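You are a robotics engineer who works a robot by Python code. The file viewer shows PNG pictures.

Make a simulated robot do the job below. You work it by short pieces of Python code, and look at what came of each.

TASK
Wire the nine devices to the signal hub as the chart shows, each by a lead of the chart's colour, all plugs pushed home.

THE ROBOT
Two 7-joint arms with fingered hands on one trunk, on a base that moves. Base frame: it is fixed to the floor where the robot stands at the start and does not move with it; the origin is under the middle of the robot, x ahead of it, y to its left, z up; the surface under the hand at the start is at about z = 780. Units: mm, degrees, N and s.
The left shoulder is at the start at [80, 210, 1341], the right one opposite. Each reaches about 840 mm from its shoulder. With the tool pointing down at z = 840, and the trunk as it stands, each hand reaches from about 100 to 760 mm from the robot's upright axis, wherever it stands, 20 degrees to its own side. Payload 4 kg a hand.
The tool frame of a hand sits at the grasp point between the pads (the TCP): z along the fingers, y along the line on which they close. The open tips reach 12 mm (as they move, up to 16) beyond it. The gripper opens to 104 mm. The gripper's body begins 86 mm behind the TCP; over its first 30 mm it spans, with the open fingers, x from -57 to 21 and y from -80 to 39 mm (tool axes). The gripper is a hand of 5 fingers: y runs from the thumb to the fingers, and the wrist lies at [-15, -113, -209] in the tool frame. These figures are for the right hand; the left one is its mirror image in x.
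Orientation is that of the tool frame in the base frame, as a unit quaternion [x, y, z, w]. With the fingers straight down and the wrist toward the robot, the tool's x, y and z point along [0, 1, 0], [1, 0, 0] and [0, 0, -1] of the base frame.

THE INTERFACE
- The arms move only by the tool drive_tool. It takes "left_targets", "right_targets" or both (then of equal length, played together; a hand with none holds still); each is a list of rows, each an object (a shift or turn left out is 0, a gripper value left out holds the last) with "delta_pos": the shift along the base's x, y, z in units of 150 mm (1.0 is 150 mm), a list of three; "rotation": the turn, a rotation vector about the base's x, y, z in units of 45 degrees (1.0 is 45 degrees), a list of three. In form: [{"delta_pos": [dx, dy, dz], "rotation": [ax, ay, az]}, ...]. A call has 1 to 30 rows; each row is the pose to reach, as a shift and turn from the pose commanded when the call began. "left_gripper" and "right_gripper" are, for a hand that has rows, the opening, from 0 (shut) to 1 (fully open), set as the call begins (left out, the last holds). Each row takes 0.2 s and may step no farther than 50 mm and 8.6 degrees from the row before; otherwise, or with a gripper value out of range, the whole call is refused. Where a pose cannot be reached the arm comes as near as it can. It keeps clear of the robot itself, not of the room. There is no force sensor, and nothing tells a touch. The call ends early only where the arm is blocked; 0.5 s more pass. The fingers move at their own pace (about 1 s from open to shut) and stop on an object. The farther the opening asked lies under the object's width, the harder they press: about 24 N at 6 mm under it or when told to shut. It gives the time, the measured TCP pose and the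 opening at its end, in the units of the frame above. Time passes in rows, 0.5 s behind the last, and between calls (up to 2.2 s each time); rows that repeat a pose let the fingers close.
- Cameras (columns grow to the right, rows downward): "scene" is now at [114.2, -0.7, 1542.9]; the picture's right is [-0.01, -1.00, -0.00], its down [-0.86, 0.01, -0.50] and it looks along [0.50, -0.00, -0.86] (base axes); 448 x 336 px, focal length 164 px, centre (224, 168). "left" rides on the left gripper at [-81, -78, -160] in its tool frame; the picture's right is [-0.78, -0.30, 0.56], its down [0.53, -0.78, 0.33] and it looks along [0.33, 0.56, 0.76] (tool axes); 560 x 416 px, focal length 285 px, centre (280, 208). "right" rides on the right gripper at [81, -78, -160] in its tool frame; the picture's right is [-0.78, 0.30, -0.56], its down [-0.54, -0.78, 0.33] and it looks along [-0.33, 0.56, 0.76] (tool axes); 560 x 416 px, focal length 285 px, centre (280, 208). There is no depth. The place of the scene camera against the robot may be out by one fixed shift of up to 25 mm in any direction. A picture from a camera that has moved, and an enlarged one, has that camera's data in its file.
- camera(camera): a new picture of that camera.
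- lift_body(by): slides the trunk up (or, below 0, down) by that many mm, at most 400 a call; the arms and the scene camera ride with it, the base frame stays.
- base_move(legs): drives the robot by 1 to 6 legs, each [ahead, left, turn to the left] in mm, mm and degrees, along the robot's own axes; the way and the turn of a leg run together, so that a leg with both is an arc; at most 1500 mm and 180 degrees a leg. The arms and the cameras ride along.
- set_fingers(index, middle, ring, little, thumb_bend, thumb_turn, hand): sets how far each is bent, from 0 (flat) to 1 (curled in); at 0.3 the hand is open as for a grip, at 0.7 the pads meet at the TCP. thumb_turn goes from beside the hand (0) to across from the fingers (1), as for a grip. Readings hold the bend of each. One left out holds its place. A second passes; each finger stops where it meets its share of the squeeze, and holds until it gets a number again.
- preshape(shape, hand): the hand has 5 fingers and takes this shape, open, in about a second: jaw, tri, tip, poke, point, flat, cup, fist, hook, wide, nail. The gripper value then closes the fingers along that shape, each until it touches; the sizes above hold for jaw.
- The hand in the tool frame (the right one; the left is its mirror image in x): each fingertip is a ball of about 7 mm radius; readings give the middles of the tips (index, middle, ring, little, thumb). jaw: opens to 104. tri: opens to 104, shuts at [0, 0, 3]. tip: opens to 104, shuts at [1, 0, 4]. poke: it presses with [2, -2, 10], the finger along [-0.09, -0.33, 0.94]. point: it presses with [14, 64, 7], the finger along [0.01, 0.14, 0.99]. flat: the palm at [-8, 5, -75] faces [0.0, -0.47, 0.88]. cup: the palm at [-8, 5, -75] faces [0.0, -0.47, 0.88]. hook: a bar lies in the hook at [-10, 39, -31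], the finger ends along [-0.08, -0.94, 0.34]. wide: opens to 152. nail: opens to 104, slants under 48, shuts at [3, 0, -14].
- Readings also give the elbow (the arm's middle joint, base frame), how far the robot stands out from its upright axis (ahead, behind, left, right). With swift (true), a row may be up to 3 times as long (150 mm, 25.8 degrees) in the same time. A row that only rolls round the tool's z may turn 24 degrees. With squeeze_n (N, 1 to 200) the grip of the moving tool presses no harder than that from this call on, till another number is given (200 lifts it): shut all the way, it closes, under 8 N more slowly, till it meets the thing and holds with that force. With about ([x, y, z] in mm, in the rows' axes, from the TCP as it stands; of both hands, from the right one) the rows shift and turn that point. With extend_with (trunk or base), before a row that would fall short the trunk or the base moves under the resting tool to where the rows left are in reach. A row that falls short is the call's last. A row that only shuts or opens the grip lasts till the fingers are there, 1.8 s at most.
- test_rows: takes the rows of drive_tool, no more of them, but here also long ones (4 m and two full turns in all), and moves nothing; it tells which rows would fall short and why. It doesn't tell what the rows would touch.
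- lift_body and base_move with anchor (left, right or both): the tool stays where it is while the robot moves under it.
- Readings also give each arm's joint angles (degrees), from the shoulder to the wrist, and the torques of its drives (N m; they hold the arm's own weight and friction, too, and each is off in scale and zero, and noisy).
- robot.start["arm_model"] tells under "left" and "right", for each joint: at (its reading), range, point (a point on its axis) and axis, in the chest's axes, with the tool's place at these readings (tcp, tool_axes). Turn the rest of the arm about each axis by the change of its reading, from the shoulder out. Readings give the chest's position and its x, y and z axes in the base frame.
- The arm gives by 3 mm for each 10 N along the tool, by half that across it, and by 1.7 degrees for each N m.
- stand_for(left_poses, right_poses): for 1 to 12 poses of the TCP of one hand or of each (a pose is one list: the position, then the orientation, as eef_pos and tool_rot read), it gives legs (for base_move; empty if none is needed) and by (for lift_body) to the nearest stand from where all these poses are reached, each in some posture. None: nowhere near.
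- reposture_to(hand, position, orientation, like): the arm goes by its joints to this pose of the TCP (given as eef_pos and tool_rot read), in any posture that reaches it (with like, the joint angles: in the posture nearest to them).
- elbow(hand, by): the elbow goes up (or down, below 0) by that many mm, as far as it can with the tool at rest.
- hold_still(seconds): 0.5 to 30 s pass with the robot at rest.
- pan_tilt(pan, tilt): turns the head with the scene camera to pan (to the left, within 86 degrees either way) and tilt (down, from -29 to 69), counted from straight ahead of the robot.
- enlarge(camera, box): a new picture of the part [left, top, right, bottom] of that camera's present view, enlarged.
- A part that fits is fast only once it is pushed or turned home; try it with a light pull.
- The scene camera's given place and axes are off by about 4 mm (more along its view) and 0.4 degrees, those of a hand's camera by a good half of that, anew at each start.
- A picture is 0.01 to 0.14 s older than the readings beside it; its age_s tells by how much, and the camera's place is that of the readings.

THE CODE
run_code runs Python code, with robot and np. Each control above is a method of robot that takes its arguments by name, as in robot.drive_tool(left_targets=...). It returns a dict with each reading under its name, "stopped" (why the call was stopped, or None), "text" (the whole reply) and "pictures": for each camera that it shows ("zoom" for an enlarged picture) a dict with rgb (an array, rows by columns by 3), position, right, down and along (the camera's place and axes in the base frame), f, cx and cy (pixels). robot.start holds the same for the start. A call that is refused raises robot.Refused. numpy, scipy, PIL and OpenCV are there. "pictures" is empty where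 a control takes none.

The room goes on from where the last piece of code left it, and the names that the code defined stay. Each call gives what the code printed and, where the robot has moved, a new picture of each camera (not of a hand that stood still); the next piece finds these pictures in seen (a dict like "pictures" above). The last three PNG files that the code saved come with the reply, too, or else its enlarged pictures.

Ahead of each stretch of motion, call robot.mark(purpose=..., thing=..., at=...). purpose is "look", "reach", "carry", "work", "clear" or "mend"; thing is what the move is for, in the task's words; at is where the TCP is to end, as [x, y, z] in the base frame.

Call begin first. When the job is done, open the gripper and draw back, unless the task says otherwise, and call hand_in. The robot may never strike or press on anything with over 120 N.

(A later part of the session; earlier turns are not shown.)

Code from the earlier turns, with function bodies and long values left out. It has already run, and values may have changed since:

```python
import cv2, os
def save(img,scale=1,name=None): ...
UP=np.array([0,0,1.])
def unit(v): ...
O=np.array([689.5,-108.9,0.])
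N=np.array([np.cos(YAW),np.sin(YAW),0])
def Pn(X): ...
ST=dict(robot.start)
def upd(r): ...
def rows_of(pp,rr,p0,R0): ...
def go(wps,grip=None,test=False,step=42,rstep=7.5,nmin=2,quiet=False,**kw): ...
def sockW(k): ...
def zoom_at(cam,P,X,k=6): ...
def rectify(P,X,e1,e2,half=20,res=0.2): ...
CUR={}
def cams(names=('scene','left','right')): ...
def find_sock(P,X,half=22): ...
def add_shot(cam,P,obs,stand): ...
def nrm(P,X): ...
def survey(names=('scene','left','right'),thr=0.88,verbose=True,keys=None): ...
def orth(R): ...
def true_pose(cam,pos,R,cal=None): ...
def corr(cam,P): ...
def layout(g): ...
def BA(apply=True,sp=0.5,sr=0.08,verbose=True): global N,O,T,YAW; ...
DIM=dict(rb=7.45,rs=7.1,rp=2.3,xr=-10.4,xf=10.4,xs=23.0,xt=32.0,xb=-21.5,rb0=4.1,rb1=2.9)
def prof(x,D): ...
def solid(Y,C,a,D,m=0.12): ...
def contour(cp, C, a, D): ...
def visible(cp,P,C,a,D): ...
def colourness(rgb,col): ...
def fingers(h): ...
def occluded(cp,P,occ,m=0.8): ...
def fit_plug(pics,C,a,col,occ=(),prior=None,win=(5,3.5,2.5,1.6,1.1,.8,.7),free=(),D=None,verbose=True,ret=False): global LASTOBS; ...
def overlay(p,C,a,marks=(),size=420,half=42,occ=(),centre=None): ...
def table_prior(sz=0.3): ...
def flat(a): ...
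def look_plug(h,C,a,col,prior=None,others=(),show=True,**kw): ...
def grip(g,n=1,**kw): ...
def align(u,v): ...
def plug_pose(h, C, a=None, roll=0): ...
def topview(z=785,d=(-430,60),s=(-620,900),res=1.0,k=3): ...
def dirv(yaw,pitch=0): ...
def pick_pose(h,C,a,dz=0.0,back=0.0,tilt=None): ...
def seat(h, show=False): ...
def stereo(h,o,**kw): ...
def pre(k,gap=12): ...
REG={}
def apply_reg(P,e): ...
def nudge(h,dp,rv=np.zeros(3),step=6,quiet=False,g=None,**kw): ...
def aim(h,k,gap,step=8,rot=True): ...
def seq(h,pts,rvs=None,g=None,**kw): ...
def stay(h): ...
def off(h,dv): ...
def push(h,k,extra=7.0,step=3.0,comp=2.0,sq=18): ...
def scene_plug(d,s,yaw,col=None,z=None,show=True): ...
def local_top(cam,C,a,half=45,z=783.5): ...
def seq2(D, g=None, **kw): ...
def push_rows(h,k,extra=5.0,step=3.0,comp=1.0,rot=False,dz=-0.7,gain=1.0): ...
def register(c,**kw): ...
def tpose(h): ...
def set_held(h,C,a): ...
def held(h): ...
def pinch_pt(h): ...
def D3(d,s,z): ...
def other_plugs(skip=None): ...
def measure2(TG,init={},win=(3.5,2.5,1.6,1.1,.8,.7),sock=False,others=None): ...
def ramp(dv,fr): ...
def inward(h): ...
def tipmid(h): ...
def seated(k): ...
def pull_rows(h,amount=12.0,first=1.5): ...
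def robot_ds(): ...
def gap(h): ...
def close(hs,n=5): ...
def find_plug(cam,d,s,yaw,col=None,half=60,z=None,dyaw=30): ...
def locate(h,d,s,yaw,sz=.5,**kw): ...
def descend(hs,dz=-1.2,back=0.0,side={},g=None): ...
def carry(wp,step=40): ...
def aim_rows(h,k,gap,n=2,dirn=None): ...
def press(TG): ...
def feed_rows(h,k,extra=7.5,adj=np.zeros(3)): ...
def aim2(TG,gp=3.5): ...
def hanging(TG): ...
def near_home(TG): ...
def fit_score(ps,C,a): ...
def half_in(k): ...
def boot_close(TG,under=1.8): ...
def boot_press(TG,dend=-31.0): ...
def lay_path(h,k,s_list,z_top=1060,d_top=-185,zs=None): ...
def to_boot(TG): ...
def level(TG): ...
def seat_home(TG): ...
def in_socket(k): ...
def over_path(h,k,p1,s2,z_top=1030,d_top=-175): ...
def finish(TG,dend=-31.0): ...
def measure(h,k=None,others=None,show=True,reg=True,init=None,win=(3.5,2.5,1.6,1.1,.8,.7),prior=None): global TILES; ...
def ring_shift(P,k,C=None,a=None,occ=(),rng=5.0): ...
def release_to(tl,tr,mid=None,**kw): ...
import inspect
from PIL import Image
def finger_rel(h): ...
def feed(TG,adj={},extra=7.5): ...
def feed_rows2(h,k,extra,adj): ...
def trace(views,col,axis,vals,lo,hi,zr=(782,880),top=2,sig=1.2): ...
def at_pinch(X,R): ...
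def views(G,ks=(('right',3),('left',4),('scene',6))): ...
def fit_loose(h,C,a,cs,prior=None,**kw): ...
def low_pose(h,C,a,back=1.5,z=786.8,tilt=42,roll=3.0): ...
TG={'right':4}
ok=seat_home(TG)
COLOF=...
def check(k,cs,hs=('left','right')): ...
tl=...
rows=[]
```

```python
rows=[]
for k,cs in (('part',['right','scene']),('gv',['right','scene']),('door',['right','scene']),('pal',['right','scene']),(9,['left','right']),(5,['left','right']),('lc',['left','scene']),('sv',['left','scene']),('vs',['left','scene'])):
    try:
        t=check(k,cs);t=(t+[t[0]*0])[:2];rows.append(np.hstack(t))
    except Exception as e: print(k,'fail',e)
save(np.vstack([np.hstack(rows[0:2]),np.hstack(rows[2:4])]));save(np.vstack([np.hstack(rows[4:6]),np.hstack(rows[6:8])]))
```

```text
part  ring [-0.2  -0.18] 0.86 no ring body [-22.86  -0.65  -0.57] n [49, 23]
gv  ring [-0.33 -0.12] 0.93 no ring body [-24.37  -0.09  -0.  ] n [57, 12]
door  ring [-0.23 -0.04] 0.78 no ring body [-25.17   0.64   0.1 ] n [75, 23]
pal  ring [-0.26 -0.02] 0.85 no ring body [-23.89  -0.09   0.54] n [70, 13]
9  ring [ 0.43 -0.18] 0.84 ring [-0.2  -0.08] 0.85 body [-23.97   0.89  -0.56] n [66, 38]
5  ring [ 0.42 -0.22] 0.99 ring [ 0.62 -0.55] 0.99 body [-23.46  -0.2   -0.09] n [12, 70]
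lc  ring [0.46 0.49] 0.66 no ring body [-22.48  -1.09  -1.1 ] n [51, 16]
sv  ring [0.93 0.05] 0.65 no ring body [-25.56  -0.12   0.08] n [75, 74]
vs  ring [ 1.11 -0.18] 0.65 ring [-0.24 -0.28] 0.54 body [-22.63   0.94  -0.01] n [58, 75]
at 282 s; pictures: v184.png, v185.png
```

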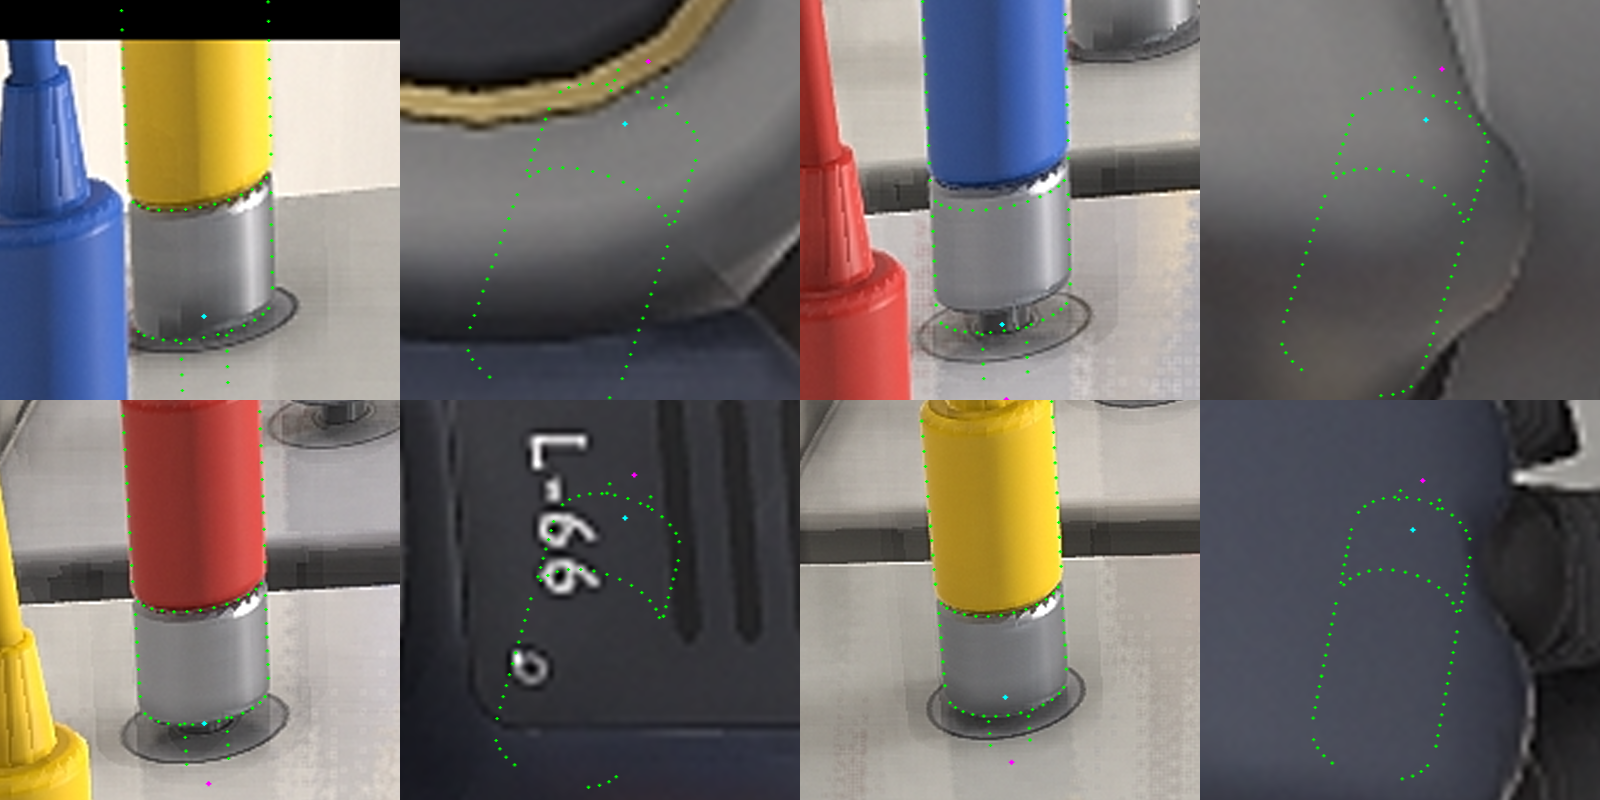

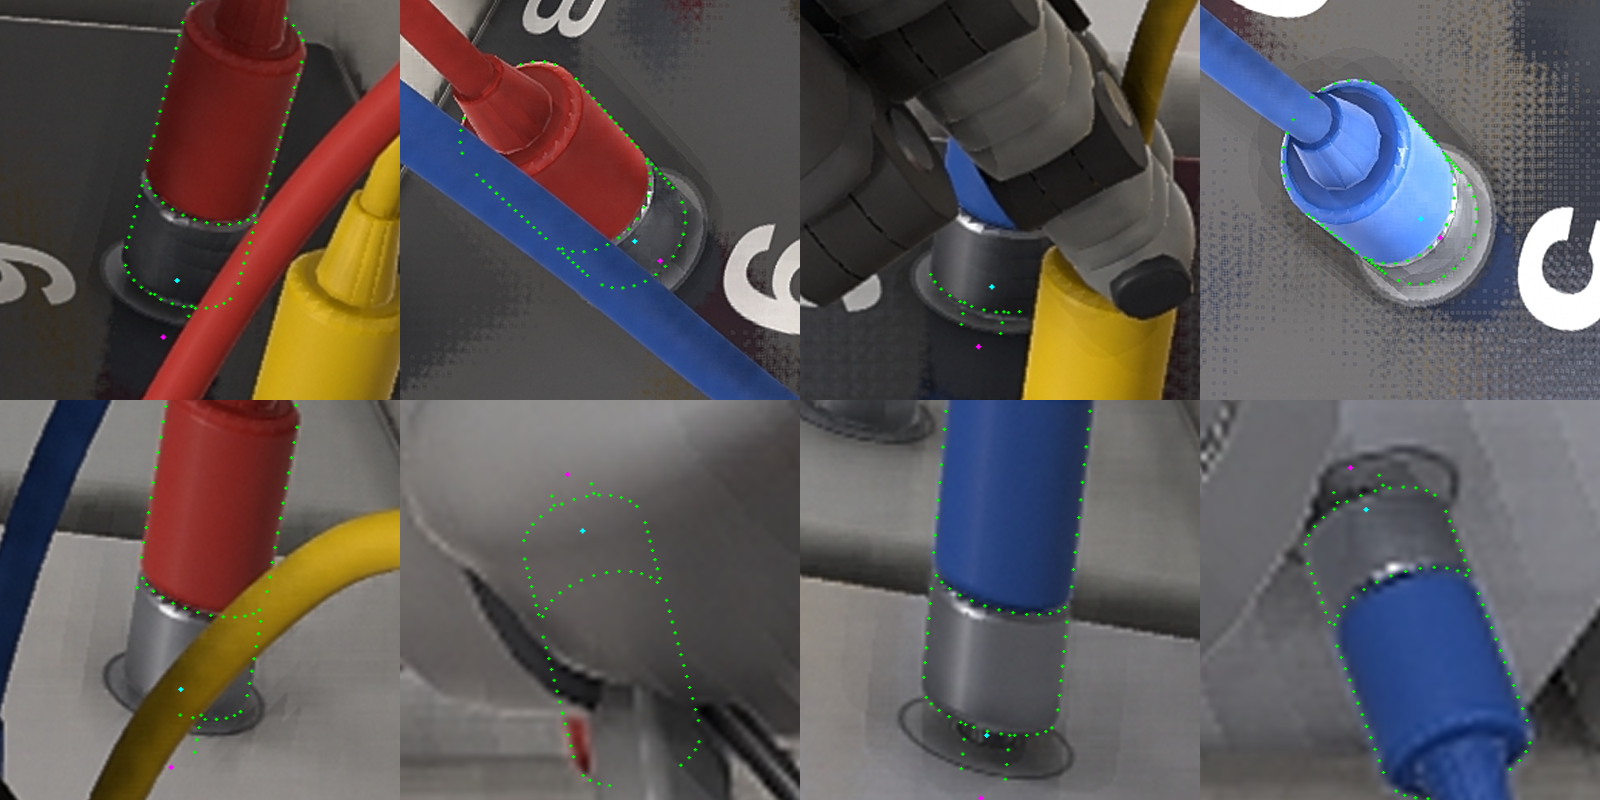

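```python
import glob,os
fs=sorted(glob.glob('v*.png'));print(len(fs),fs[:3],os.getcwd())
print([(f[1:4],Image.open(f).size) for f in fs[60:126]])
```

```text
185 ['v001.png', 'v002.png', 'v003.png'] /workdir/runs/start0
[('061', (1600, 400)), ('062', (1521, 491)), ('063', (840, 420)), ('064', (1521, 491)), ('065', (840, 420)), ('066', (420, 420)), ('067', (420, 420)), ('068', (1521, 491)), ('069', (840, 420)), ('070', (840, 420)), ('071', (1600, 400)), ('072', (1521, 491)), ('073', (1600, 400)), ('074', (1600, 400)), ('075', (1600, 400)), ('076', (1600, 400)), ('077', (1600, 400)), ('078', (1600, 400)), ('079', (1600, 400)), ('080', (1521, 491)), ('081', (1260, 420)), ('082', (840, 420)), ('083', (1521, 491)), ('084', (1405, 420)), ('085', (840, 420)), ('086', (1080, 660)), ('087', (1600, 400)), ('088', (1521, 491)), ('089', (1600, 400)), ('090', (1600, 400)), ('091', (1600, 400)), ('092', (1600, 400)), ('093', (1600, 400)), ('094', (1600, 400)), ('095', (1600, 400)), ('096', (1600, 400)), ('097', (1521, 491)), ('098', (1680, 420)), ('099', (1680, 420)), ('100', (1600, 400)), ('101', (1521, 491)), ('102', (1600, 400)), ('103', (1600, 400)), ('104', (1600, 400)), ('105', (1600, 400)), ('106', (1600, 400)), ('107', (1600, 400)), ('108', (1600, 400)), ('109', (1600, 400)), ('110', (1680, 420)), ('111', (1521, 491)), ('112', (1680, 420)), ('113', (1080, 660)), ('114', (1600, 400)), ('115', (1521, 491)), ('116', (1600, 400)), ('117', (1600, 400)), ('118', (1600, 400)), ('119', (1600, 400)), ('120', (1600, 400)), ('121', (1600, 400)), ('122', (1600, 400)), ('123', (1600, 400)), ('124', (840, 420)), ('125', (1521, 491)), ('126', (840, 420))]
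at 282 s; pictures: none, as the robot has not moved
```

```python
def strip(ns):
    out=[]
    for n in ns:
        im=np.array(Image.open(f'v{n:03d}.png').convert('RGB'));t=np.hstack([im[:,400:800],im[:,1200:1600]]).copy();cv2.putText(t,str(n),(5,25),0,.9,(255,0,0),2);out.append(t)
    return out
s=strip([75,76,77,78,79,94,95,96]);save(np.vstack([np.hstack(s[i:i+2]) for i in range(0,8,2)]))
s=strip([106,107,108,109,120,121,122,123]);save(np.vstack([np.hstack(s[i:i+2]) for i in range(0,8,2)]))
```

```text
at 282 s; pictures: v186.png, v187.png
```

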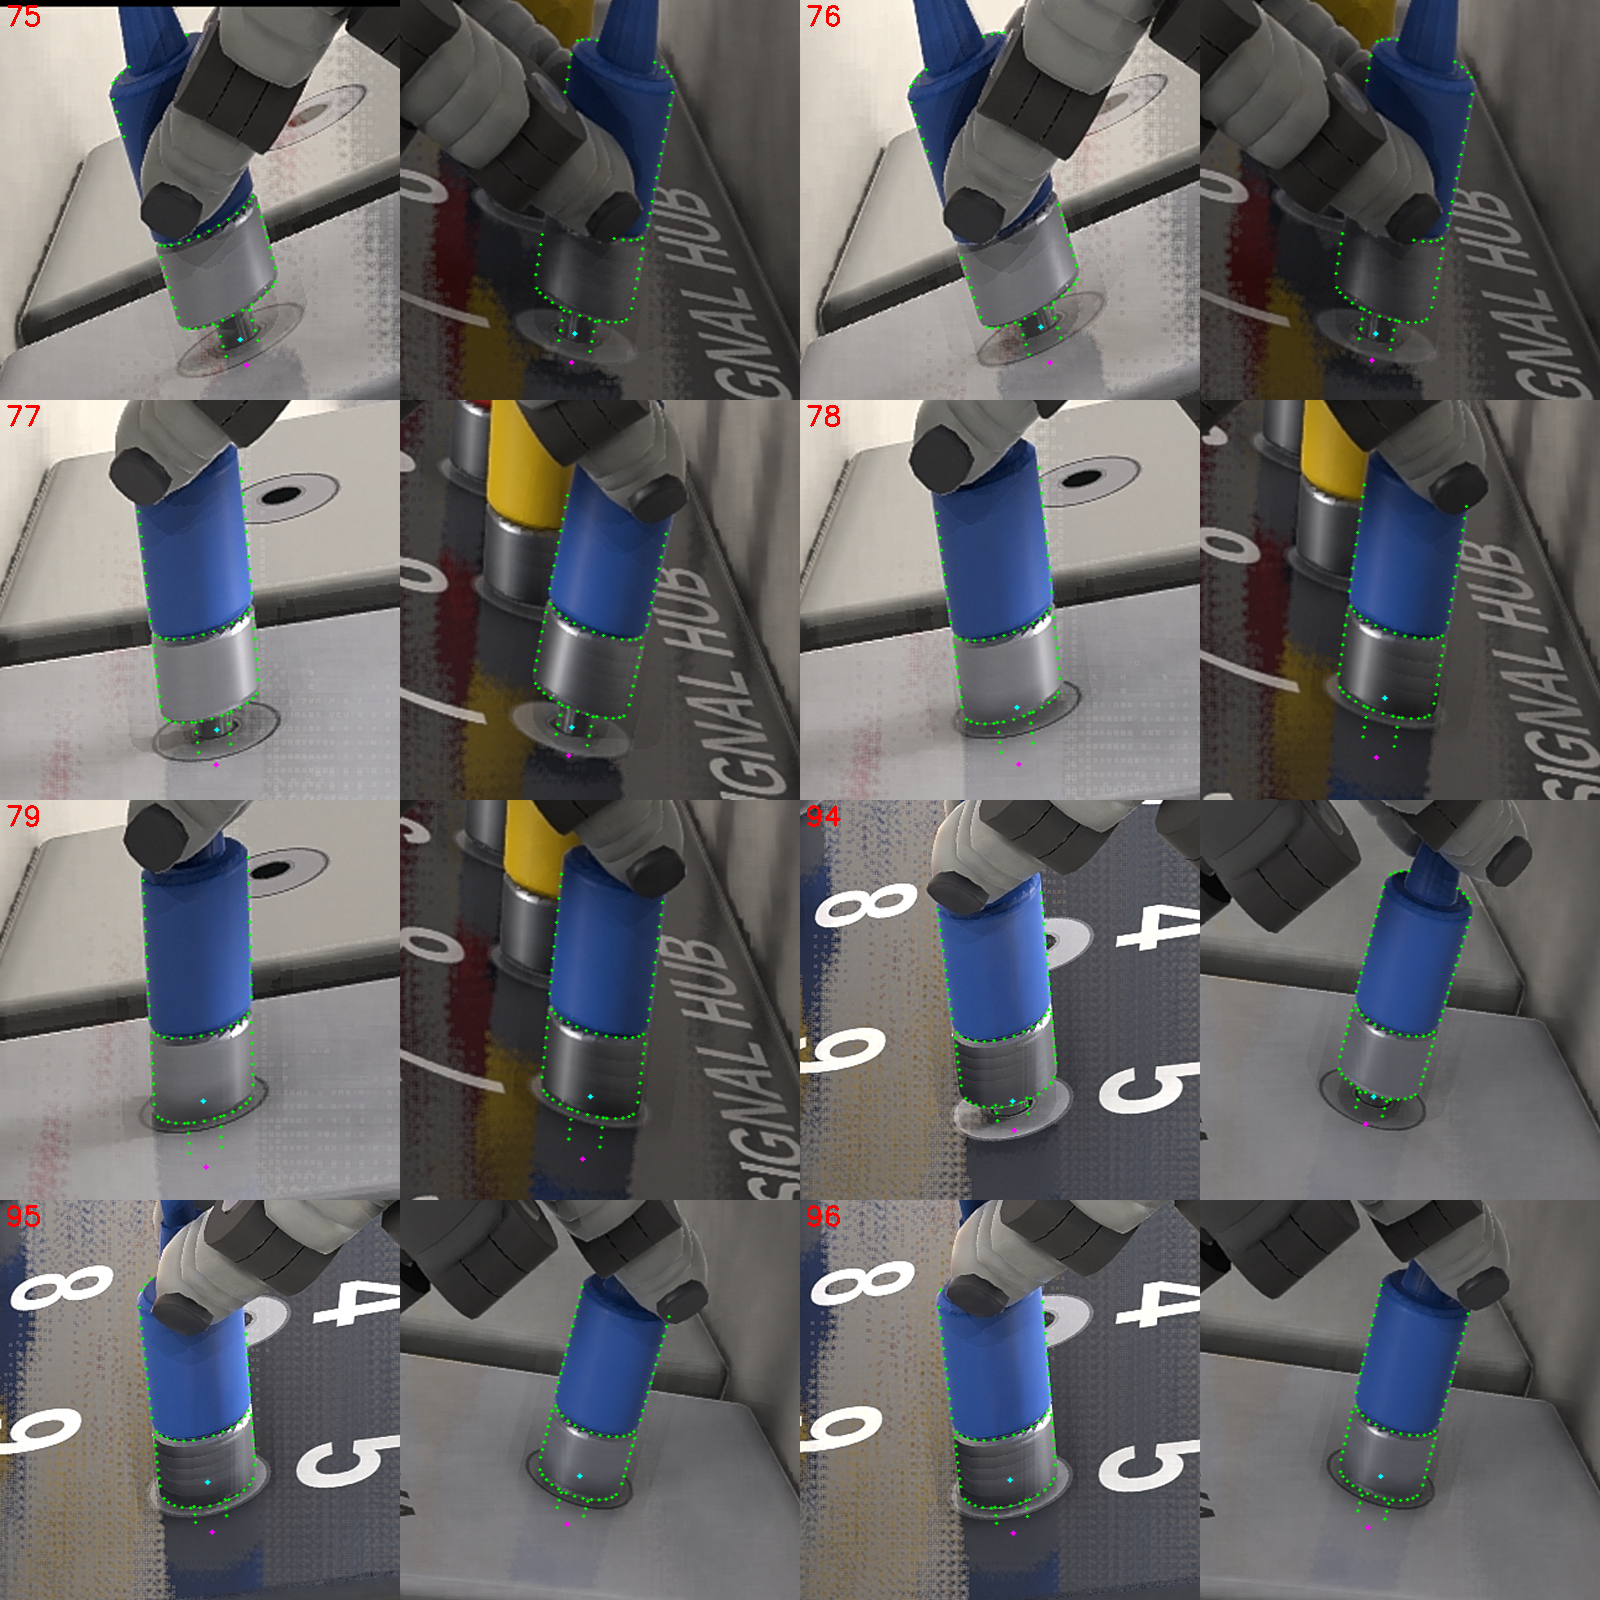

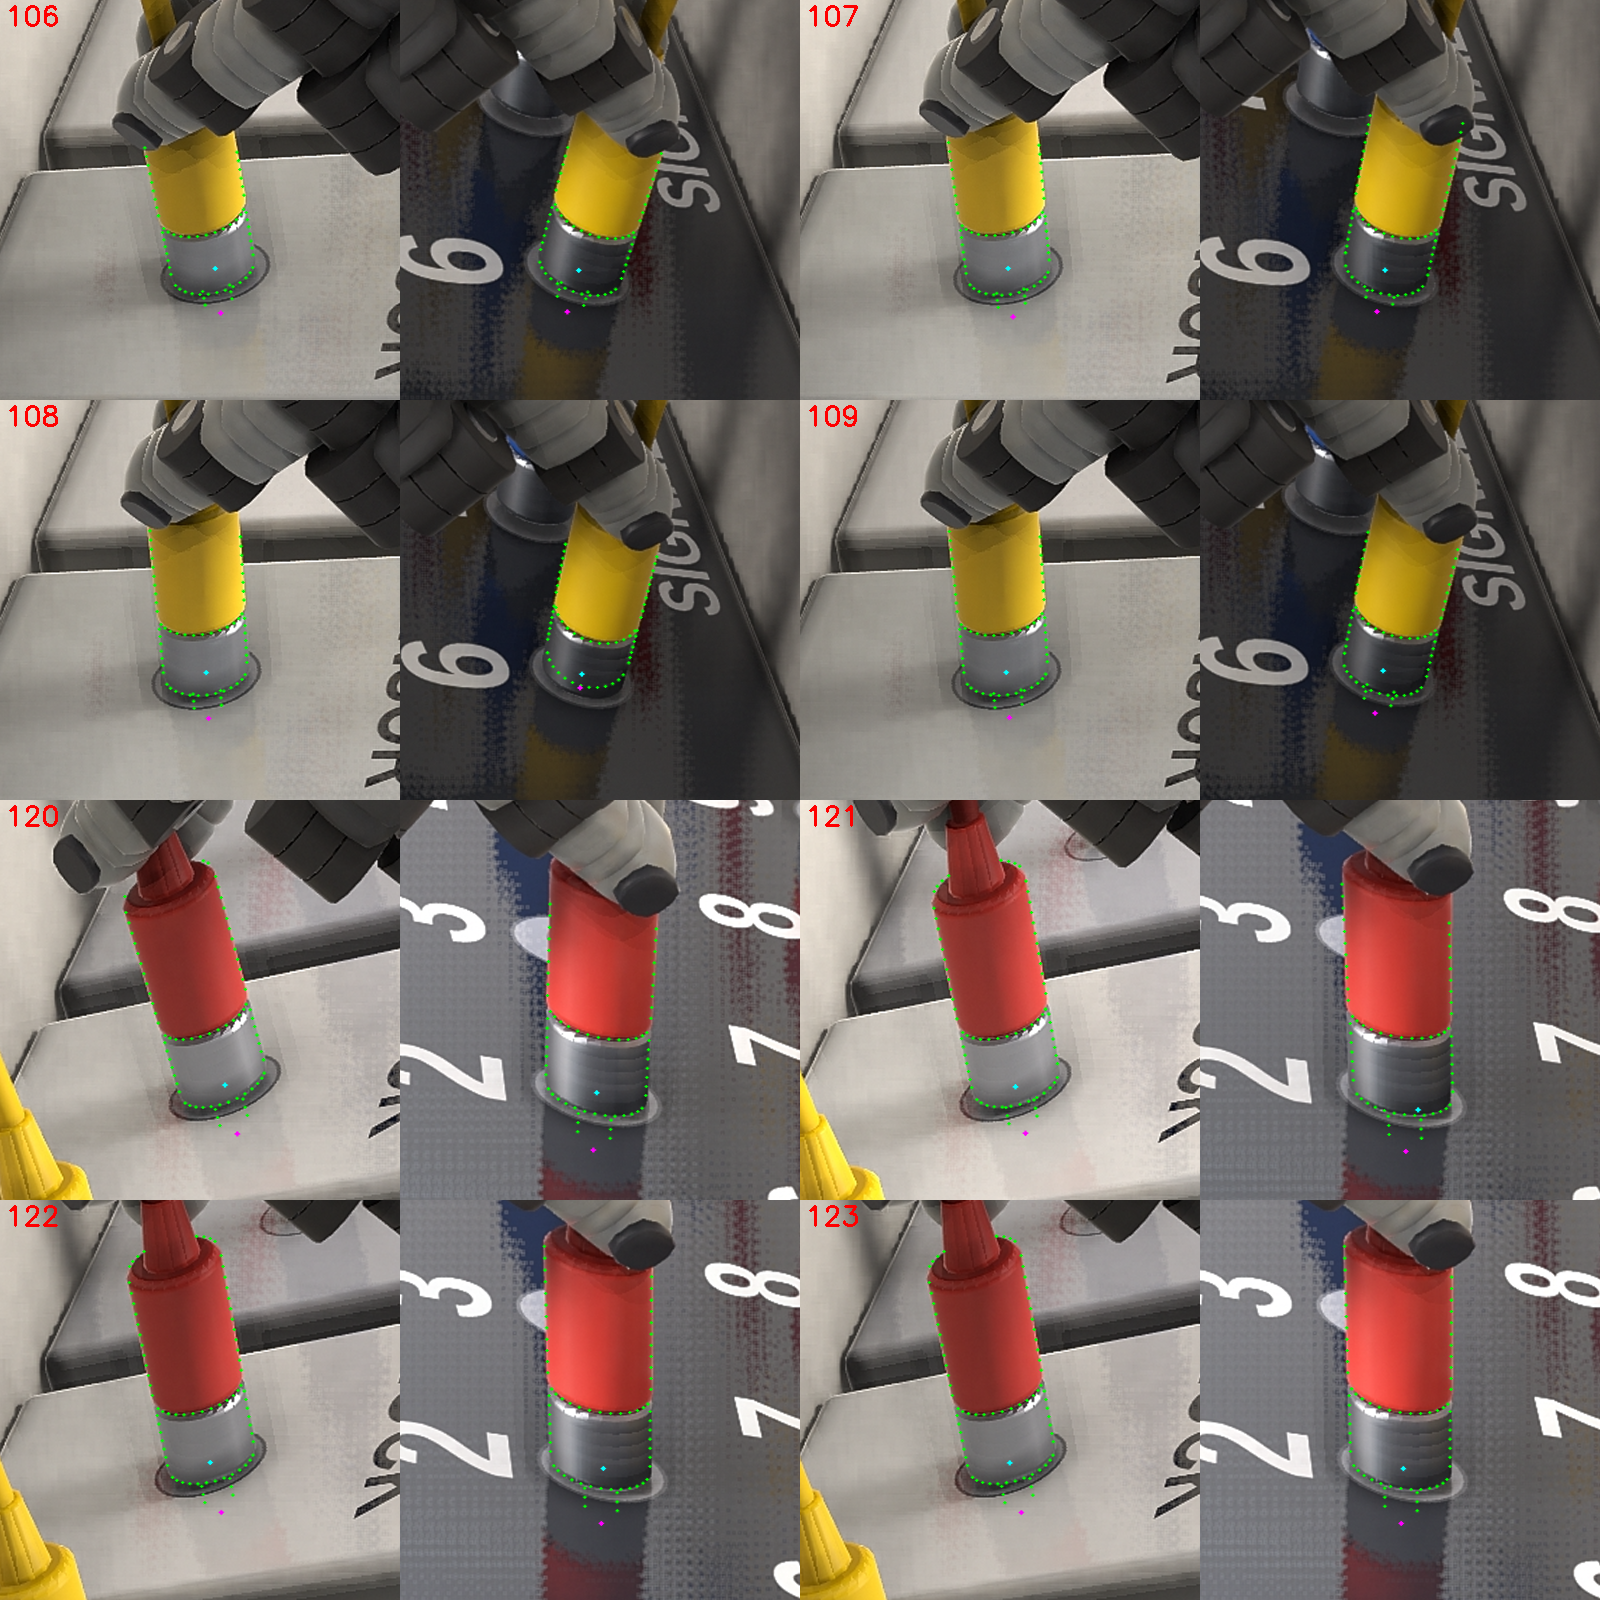

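```python
def crop(n,box,k=4):
    im=Image.open(f'v{n:03d}.png').convert('RGB').crop(box);t=np.array(im.resize((im.width*k,im.height*k),Image.LANCZOS));cv2.putText(t,str(n),(5,25),0,.9,(255,0,0),2);return t
a_=[crop(n,(630,0,760,90),3) for n in (114,116,117,118)];b_=[crop(n,(630,0,760,90),3) for n in (119,120,121,122)]
c_=[crop(n,(1240,30,1370,160),3) for n in (100,103,106,109)]
save(np.vstack([np.hstack(a_),np.hstack(b_),np.hstack(c_)]))
tl=[]
for k,d0 in(('gv',27.3),('door',25.2),('pal',23.9),('part',22.8)):
    C,a=sockW(k)-N*d0,N;occ=other_plugs(k);p=apply_reg(corr('right',zoom_at('right',CUR['right'],C+a*12,6)),REG['right'])
    sh,sc=ring_shift(p,k,C,a,occ);p['position']=p['position']-sh
    C,a=fit_plug([p],C,a,COLOF[k],occ=occ,win=(1.9,1.6,1.1,.8,.7),prior=in_socket(k),verbose=False);print(k,Pn(C)-Pn(sockW(k)),sc)
    tl.append(overlay(p,C,a,occ=occ,size=400,half=16,centre=sockW(k)-N*6))
save(np.hstack(tl))
```

```text
gv [-26.29   0.27  -0.01] 0.77782923
door [-25.43   0.16   0.15] 0.7132056
pal [-23.77   0.11   0.49] 0.8849736
part [-22.82  -0.52  -0.59] 0.863903
at 282 s; pictures: v188.png, v189.png
```

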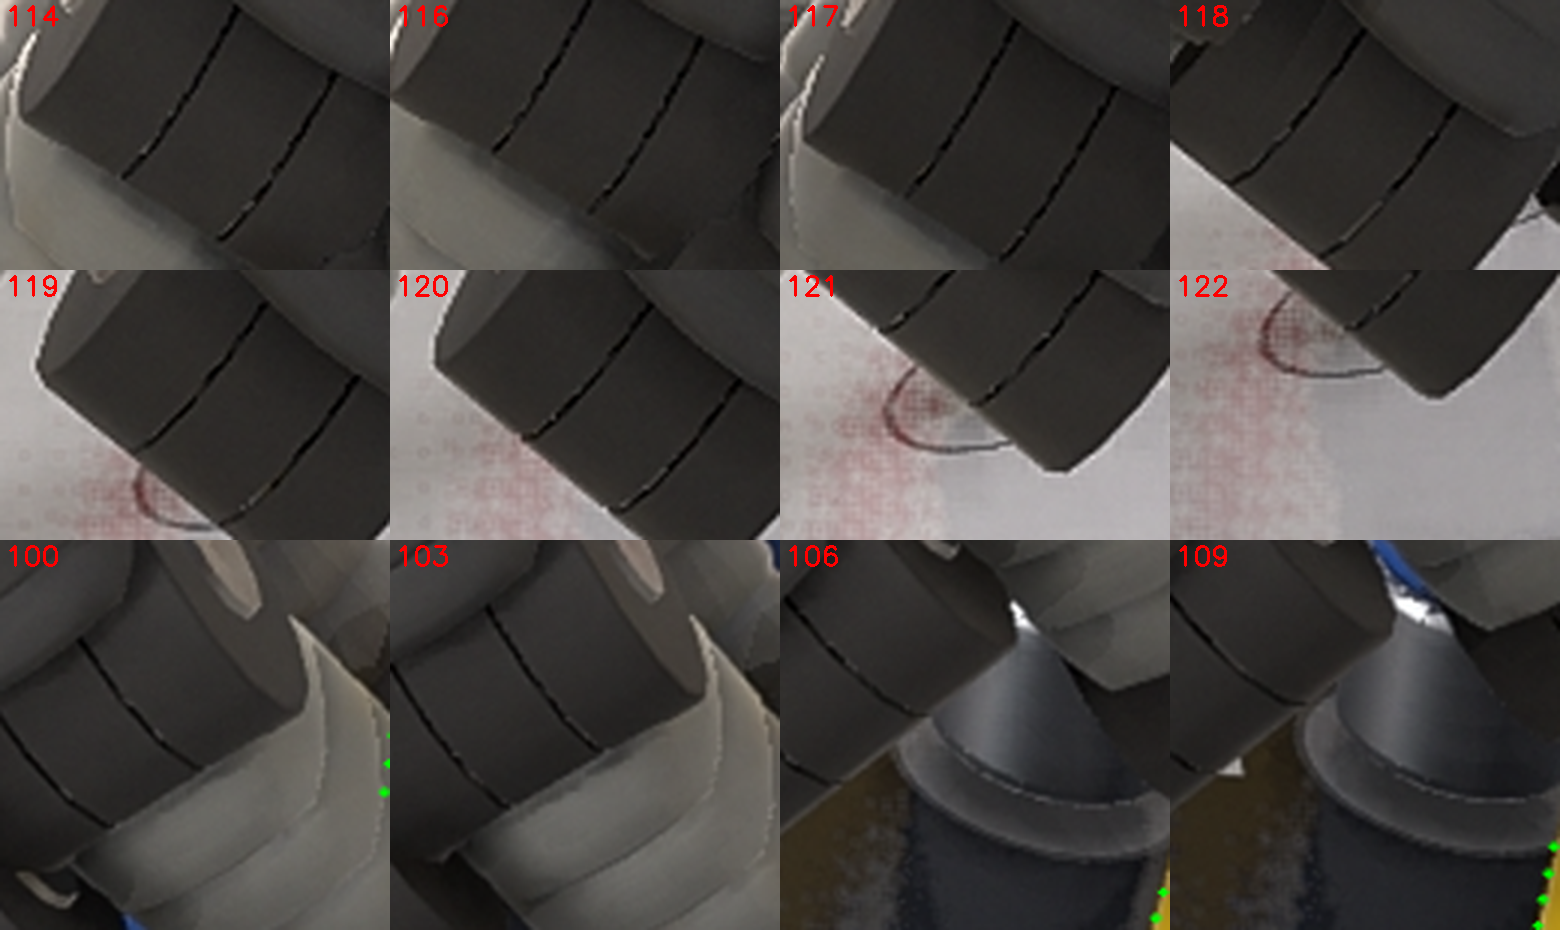

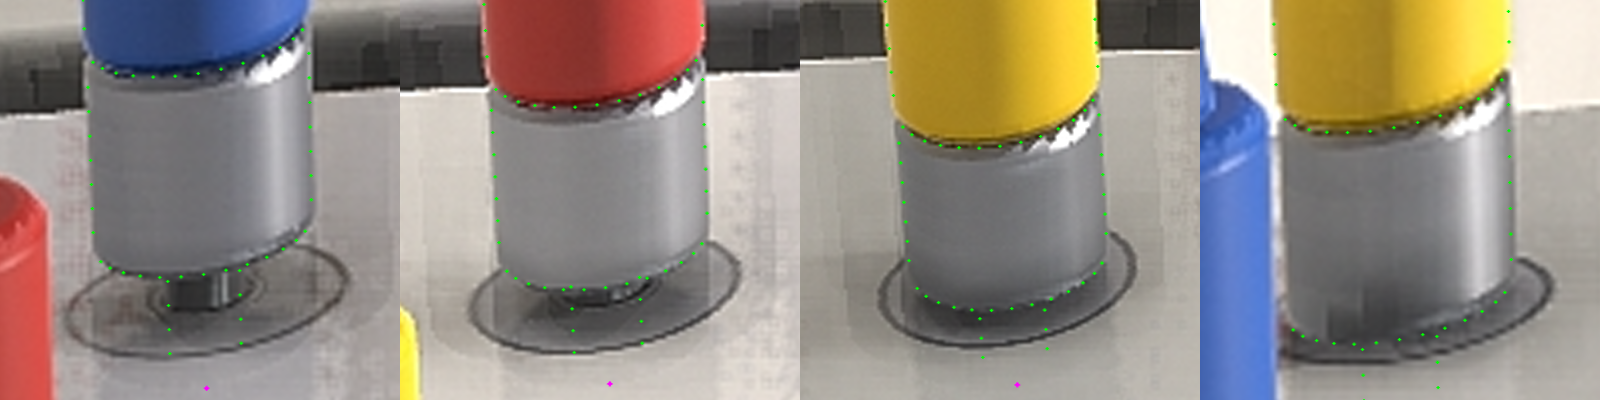

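```python
h='right';k=4
def depth(k,cs=('left',),show=True):
    cams(list(cs));t=check(k,list(cs));return t
def tq(h): return ST[h+'_joint torques']
robot.mark(purpose='work',thing='press the yellow plug home in hub port 4',at=(sockW(4)-N*36).tolist())
tl=[]
e=pinch_pt(h)-sockW(k);print(Pn(O+e),tq(h))
lat=UP*0.9
seq2({h:([N*5+lat*.3,N*10+lat*.7,N*14+lat],None)});tl+=depth(4);print(Pn(pinch_pt(h))-Pn(sockW(k)))
save(np.hstack(tl))
```

```text
[-40.92  -0.7    0.87] [0.28, 13.18, 0.33, 6.08, 0.79, -0.26, 0.2]
right t 282.9 asked [14.   0.   0.9] moved [1.86 0.38 0.1 ] tq [1.48, 24.02, 1.38, 7.25, 0.57, 2.92, -0.65] [2.5, 3.7, 3.9] [3.0, -10.8, 6.4]
4  ring [ 0.07 -1.19] 0.99 body [-23.33  -0.01  -0.28] n [63]
[-39.    -0.2    1.19]
at 283 s; pictures: scene, left, v190.png
```

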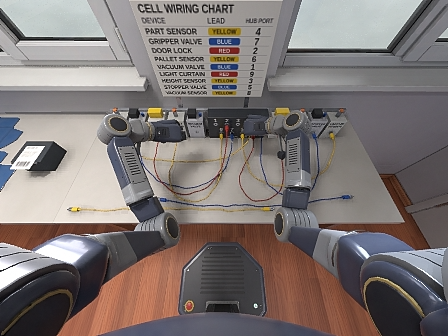

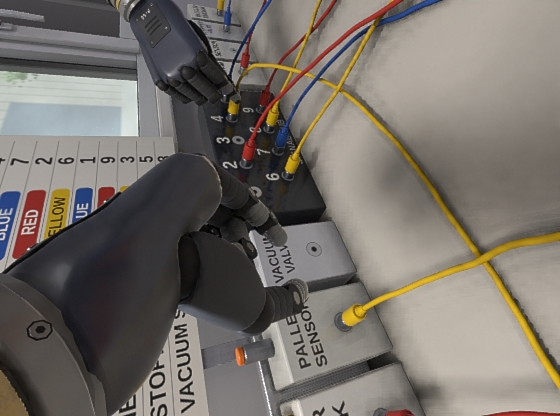

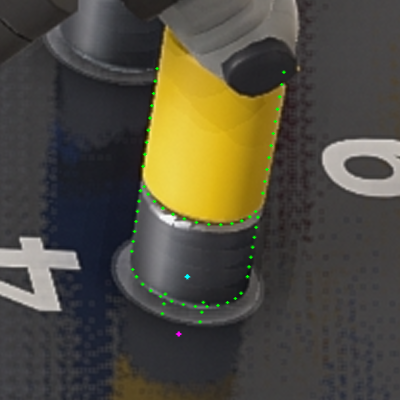

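```python
tl=[]
seq2({h:([N*3.5+UP*.3,N*7+UP*.6],None)});register('left',verbose=False);tl+=depth(4);print(Pn(pinch_pt(h))-Pn(sockW(k)))
if gap(h)<18 and ST['right_fingertips'][4][0]<6:
    seq2({h:([N*3+UP*.2,N*5.5+UP*.5],None)});register('left',verbose=False);tl+=depth(4);print(Pn(pinch_pt(h))-Pn(sockW(k)))
save(np.hstack(tl))
```

```text
right t 283.6 asked [7.  0.  0.6] moved [2.27 2.37 2.2 ] tq [3.1, 27.16, 2.48, 7.67, 0.33, 4.19, -1.15] [4.0, 4.4, 4.3] [4.8, -12.3, 6.3]
4  ring [0.14 0.19] 0.99 body [-22.71   0.42  -0.89] n [62]
[-36.75   2.17   3.37]
right t 284.2 asked [5.5 0.  0.5] moved [2.64 0.6  1.1 ] tq [3.32, 30.41, 2.73, 7.14, 0.21, 5.49, -1.56] [2.4, 2.2, 4.7] [6.3, -12.3, 6.5]
4  ring [0.1  0.32] 0.98 body [-22.62   0.59  -1.  ] n [62]
[-34.12   2.77   4.46]
at 284 s; pictures: scene, right, v191.png
```

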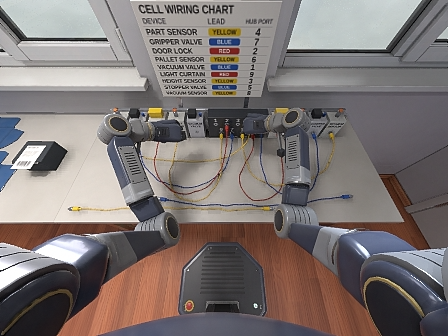

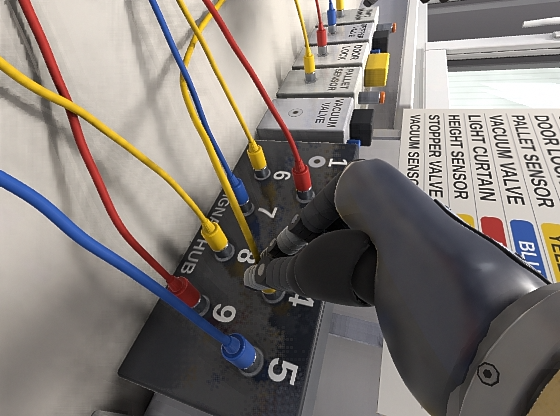

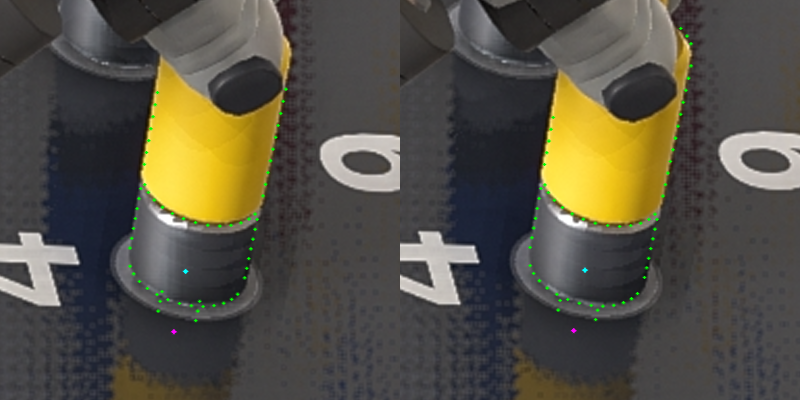

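```python
tl=[]
seq2({h:([-N*9-UP*1,-N*17-UP*1.8,-N*22-UP*2.2,-N*26.5-UP*2.4],None)});register('left',verbose=False);tl+=depth(4);print(Pn(pinch_pt(h))-Pn(sockW(k)))
for kk in (2,7,6,8): tl+=check(kk,['left'])
save(np.hstack(tl[:4]))
```

```text
right t 285.3 asked [-26.5  -0.   -2.4] moved [-6.12 -3.65 -3.9 ] tq [-0.13, 11.74, 0.29, 5.9, 0.73, -0.47, 0.28] [1.9, 4.1, 3.8] [1.8, -11.2, 6.2]
4  ring [0.11 0.16] 0.99 body [-23.71   0.52  -1.62] n [62]
[-40.17  -0.9    0.63]
2  ring [0.07 0.16] 1.00 body [-24.86   1.02  -0.14] n [74]
7  ring [-0.05 -0.09] 0.97 body [-24.56   0.04  -0.07] n [70]
6  ring [-0.07  0.02] 0.97 body [-23.01   0.39   0.36] n [72]
8  ring [-0.06  0.09] 0.97 body [-23.91   0.6   -0.05] n [72]
at 285 s; pictures: scene, right, left, v192.png
```

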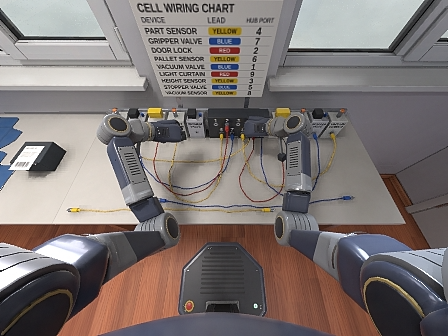

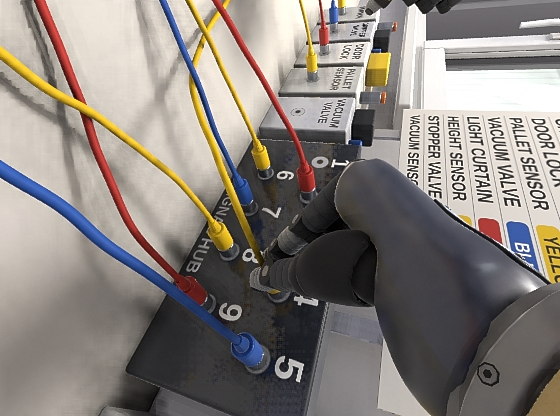

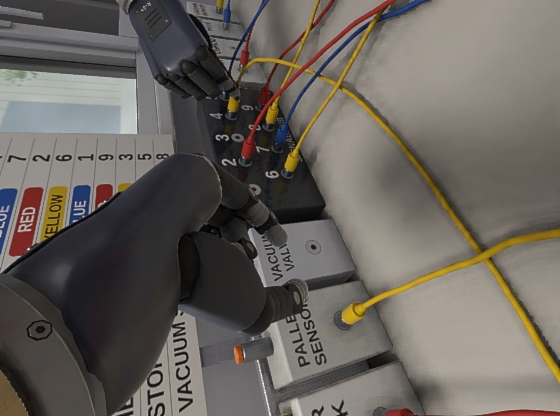

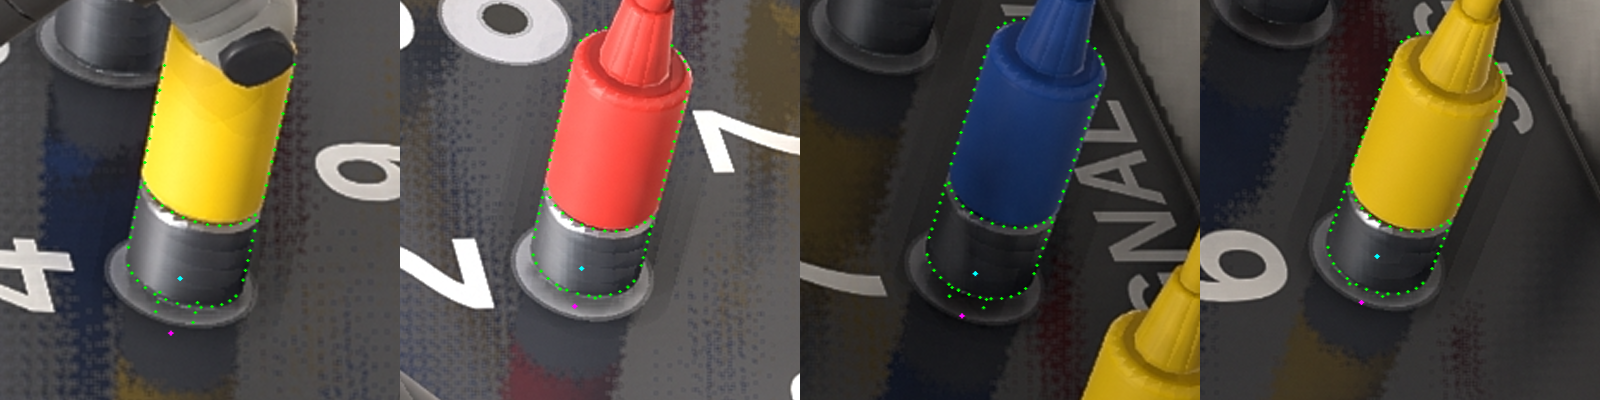

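```python
def snap(k,c,half=14,size=400):
    z=zoom_at(c,CUR[c],sockW(k)-N*10,6);p=apply_reg(corr(c,z),REG[c]);C,a=seated(k)
    sh,sc=ring_shift(p,k,C,a,other_plugs(k))
    if sh is not None and sc>.5: p['position']=p['position']-sh
    v=unit(sockW(k)-p['position']);e2=unit(N-v*(v@N));e1=np.cross(e2,v)
    return rectify(p,sockW(k)-N*6,e1,-e2,(half,half),2*half/size)
def snaps():
    for c in('left','right'): register(c,verbose=False)
    cams(['left','right']);return np.hstack([snap(4,'left'),snap('sv','left'),snap('gv','right'),snap('door','right')])
seq2({h:([UP*1.6],None)});A=snaps();check(4,['left']);t0=ST['t']
upd(robot.hold_still(seconds=2.5));B=snaps();check(4,['left']);print(ST['t']-t0,tq(h),Pn(pinch_pt(h))-Pn(sockW(4)))
save(np.vstack([A,B]));SN0=(ST['t'],B)
```

```text
right t 285.9 asked [0.  0.  1.6] moved [-1.09  0.54  1.7 ] tq [-0.34, 11.74, -0.42, 6.26, 0.72, -0.41, 0.41] [1.9, 4.1, 3.8] [1.6, -10.1, 4.4]
4  ring [0.12 0.2 ] 0.99 body [-24.19   0.28  -1.32] n [61]
4  ring [0.1  0.17] 0.99 body [-24.32   0.41  -1.31] n [63]
2.5 [-0.04, 12.84, -0.37, 5.8, 0.76, -0.46, 0.36] [-41.07  -0.37   2.53]
at 288 s; pictures: scene, v193.png
```

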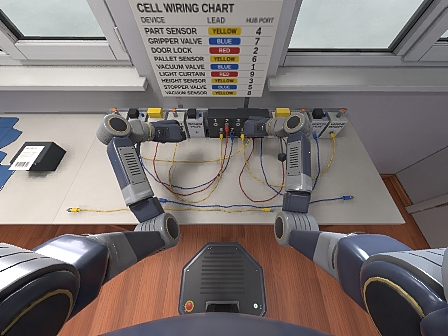

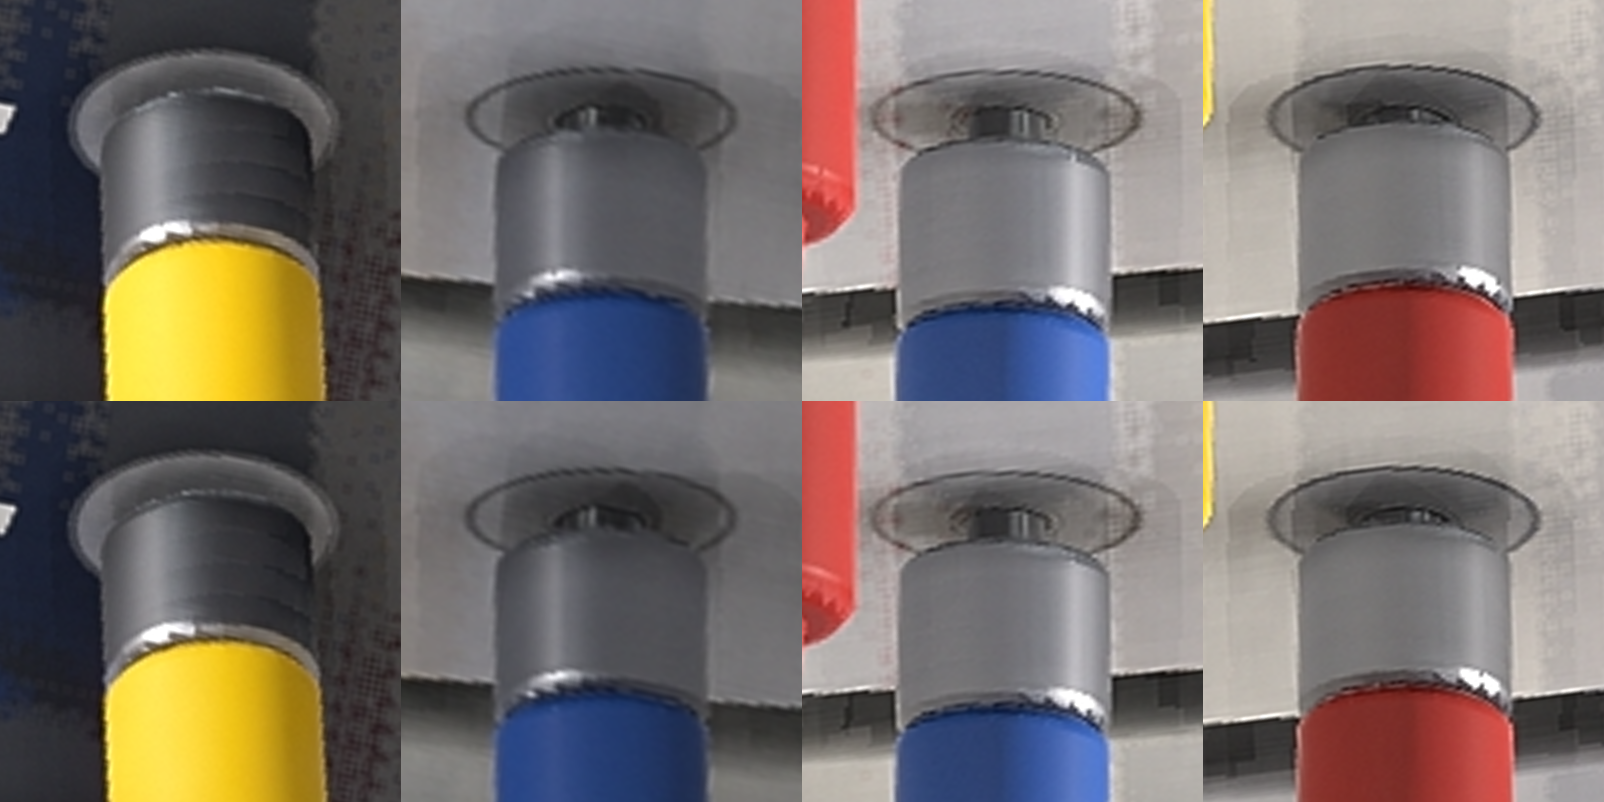

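```python
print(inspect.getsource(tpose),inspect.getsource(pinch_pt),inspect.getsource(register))
robot.mark(purpose='work',thing='press the yellow plug home in hub port 4',at=(sockW(4)-N*38).tolist())
seq2({h:([N*1.5-UP*0.5,N*1.5-UP*3.5],None)},g=0.2,squeeze_n=10)
for c in('left','right'): register(c,verbose=False)
tl=check(4,['left','right']);print(Pn(pinch_pt(h))-Pn(sockW(4)));save(np.hstack(tl))
```

```text
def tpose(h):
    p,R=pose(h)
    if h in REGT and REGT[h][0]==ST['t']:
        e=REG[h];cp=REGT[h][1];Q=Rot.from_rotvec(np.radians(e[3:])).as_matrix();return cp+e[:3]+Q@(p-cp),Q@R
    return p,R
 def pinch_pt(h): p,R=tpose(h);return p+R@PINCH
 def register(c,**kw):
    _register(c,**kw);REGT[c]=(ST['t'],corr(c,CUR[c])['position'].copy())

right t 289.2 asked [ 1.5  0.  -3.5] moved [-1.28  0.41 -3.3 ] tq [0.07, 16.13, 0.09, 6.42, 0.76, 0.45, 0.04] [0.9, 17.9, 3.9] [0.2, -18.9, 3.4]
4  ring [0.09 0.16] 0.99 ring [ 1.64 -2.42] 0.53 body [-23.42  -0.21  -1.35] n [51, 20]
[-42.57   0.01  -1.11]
at 289 s; pictures: scene, right, v194.png
```

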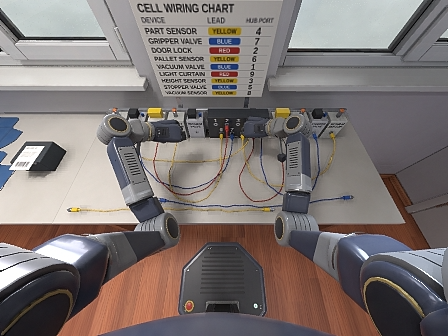

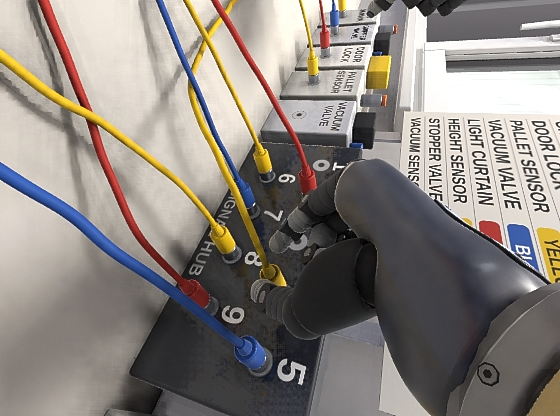

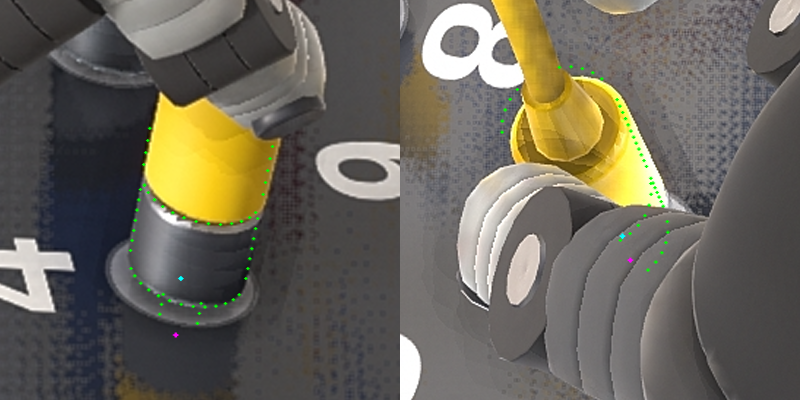

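```python
def check(k,cs,hs=('left','right'),d0=23.0,quiet=False,half=26):
    C,a=sockW(k)-N*d0,N;occ=sum([fingers(h) for h in hs],[])+other_plugs(k);ps=[];note=''
    for c in cs:
        z=zoom_at(c,CUR[c],C+a*12,6 if np.linalg.norm(C-CUR[c]['position'])>280 else 4)
        if z is None: continue
        p=apply_reg(corr(c,z),REG[c])
        if p is None: continue
        sh,sc=ring_shift(p,k,C,a,occ,rng=2.0)
        if sh is not None and sc>0.62: p['position']=p['position']-sh;note+=f' {c[0]}:{sc:.2f}'
        else: note+=f' {c[0]}:no ring'
        ps.append(p)
    best=None
    for dd in (0,-2.2):
        C1,a1=fit_plug(ps,C+N*dd,a,COLOF[k],occ=occ,win=(2.5,1.9,1.6,1.1,.8,.7),prior=in_socket(k),verbose=False);s=fit_score(ps,C1,a1)
        if best is None or s>best[0]+1: best=(s,C1,a1,[int(o[2].sum()) for o in LASTOBS])
    s,C,a,n=best;SEAT[k]=(C,a,ST['t'])
    print(k,note,'body',Pn(C)-Pn(sockW(k)),'n',n)
    return [overlay(p,C,a,marks=[sockW(k)],occ=occ,size=400,half=half,centre=C+a*12) for p in ps]
SEAT={}
def press_rows(h,k,boot,dend=-26.0,under=1.0):
    # close on the boot, level it, press, and come back to no load
    dv=boot-UP*under-pinch_pt(h);e=boot-sockW(k);lift=-(e-N*(e@N))+UP*0.3
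    ax=dend-(e@N);back=-39.5-(e@N)
    return [dv,dv,dv+lift*.6]+[dv+lift+N*ax*f for f in(.12,.45,.75,1,1)]+[dv+lift+N*(back+(ax-back)*f) for f in(.45,0)],None
boot=sockW(4)+D3(-44,0,-2.4)
seq2({h:press_rows(h,4,boot)},g=0,squeeze_n=10)
for c in('left','right'): register(c,verbose=False)
tl=check(4,['left']);print(Pn(pinch_pt(h))-Pn(sockW(4)));save(np.hstack(tl+[snap(4,'left')[:400,:400]]))
```

```text
right t 291.7 asked [ 3.07 -0.01  0.41] moved [3.63 0.04 0.8 ] tq [0.37, 14.13, 0.39, 5.87, 0.83, 0.2, 0.13] [1.1, 6.7, 4.1] [1.9, -9.0, 3.4]
4  l:0.98 body [-22.99   0.66  -1.98] n [58]
[-39.27   0.61  -0.31]
at 292 s; pictures: scene, right, v195.png
```

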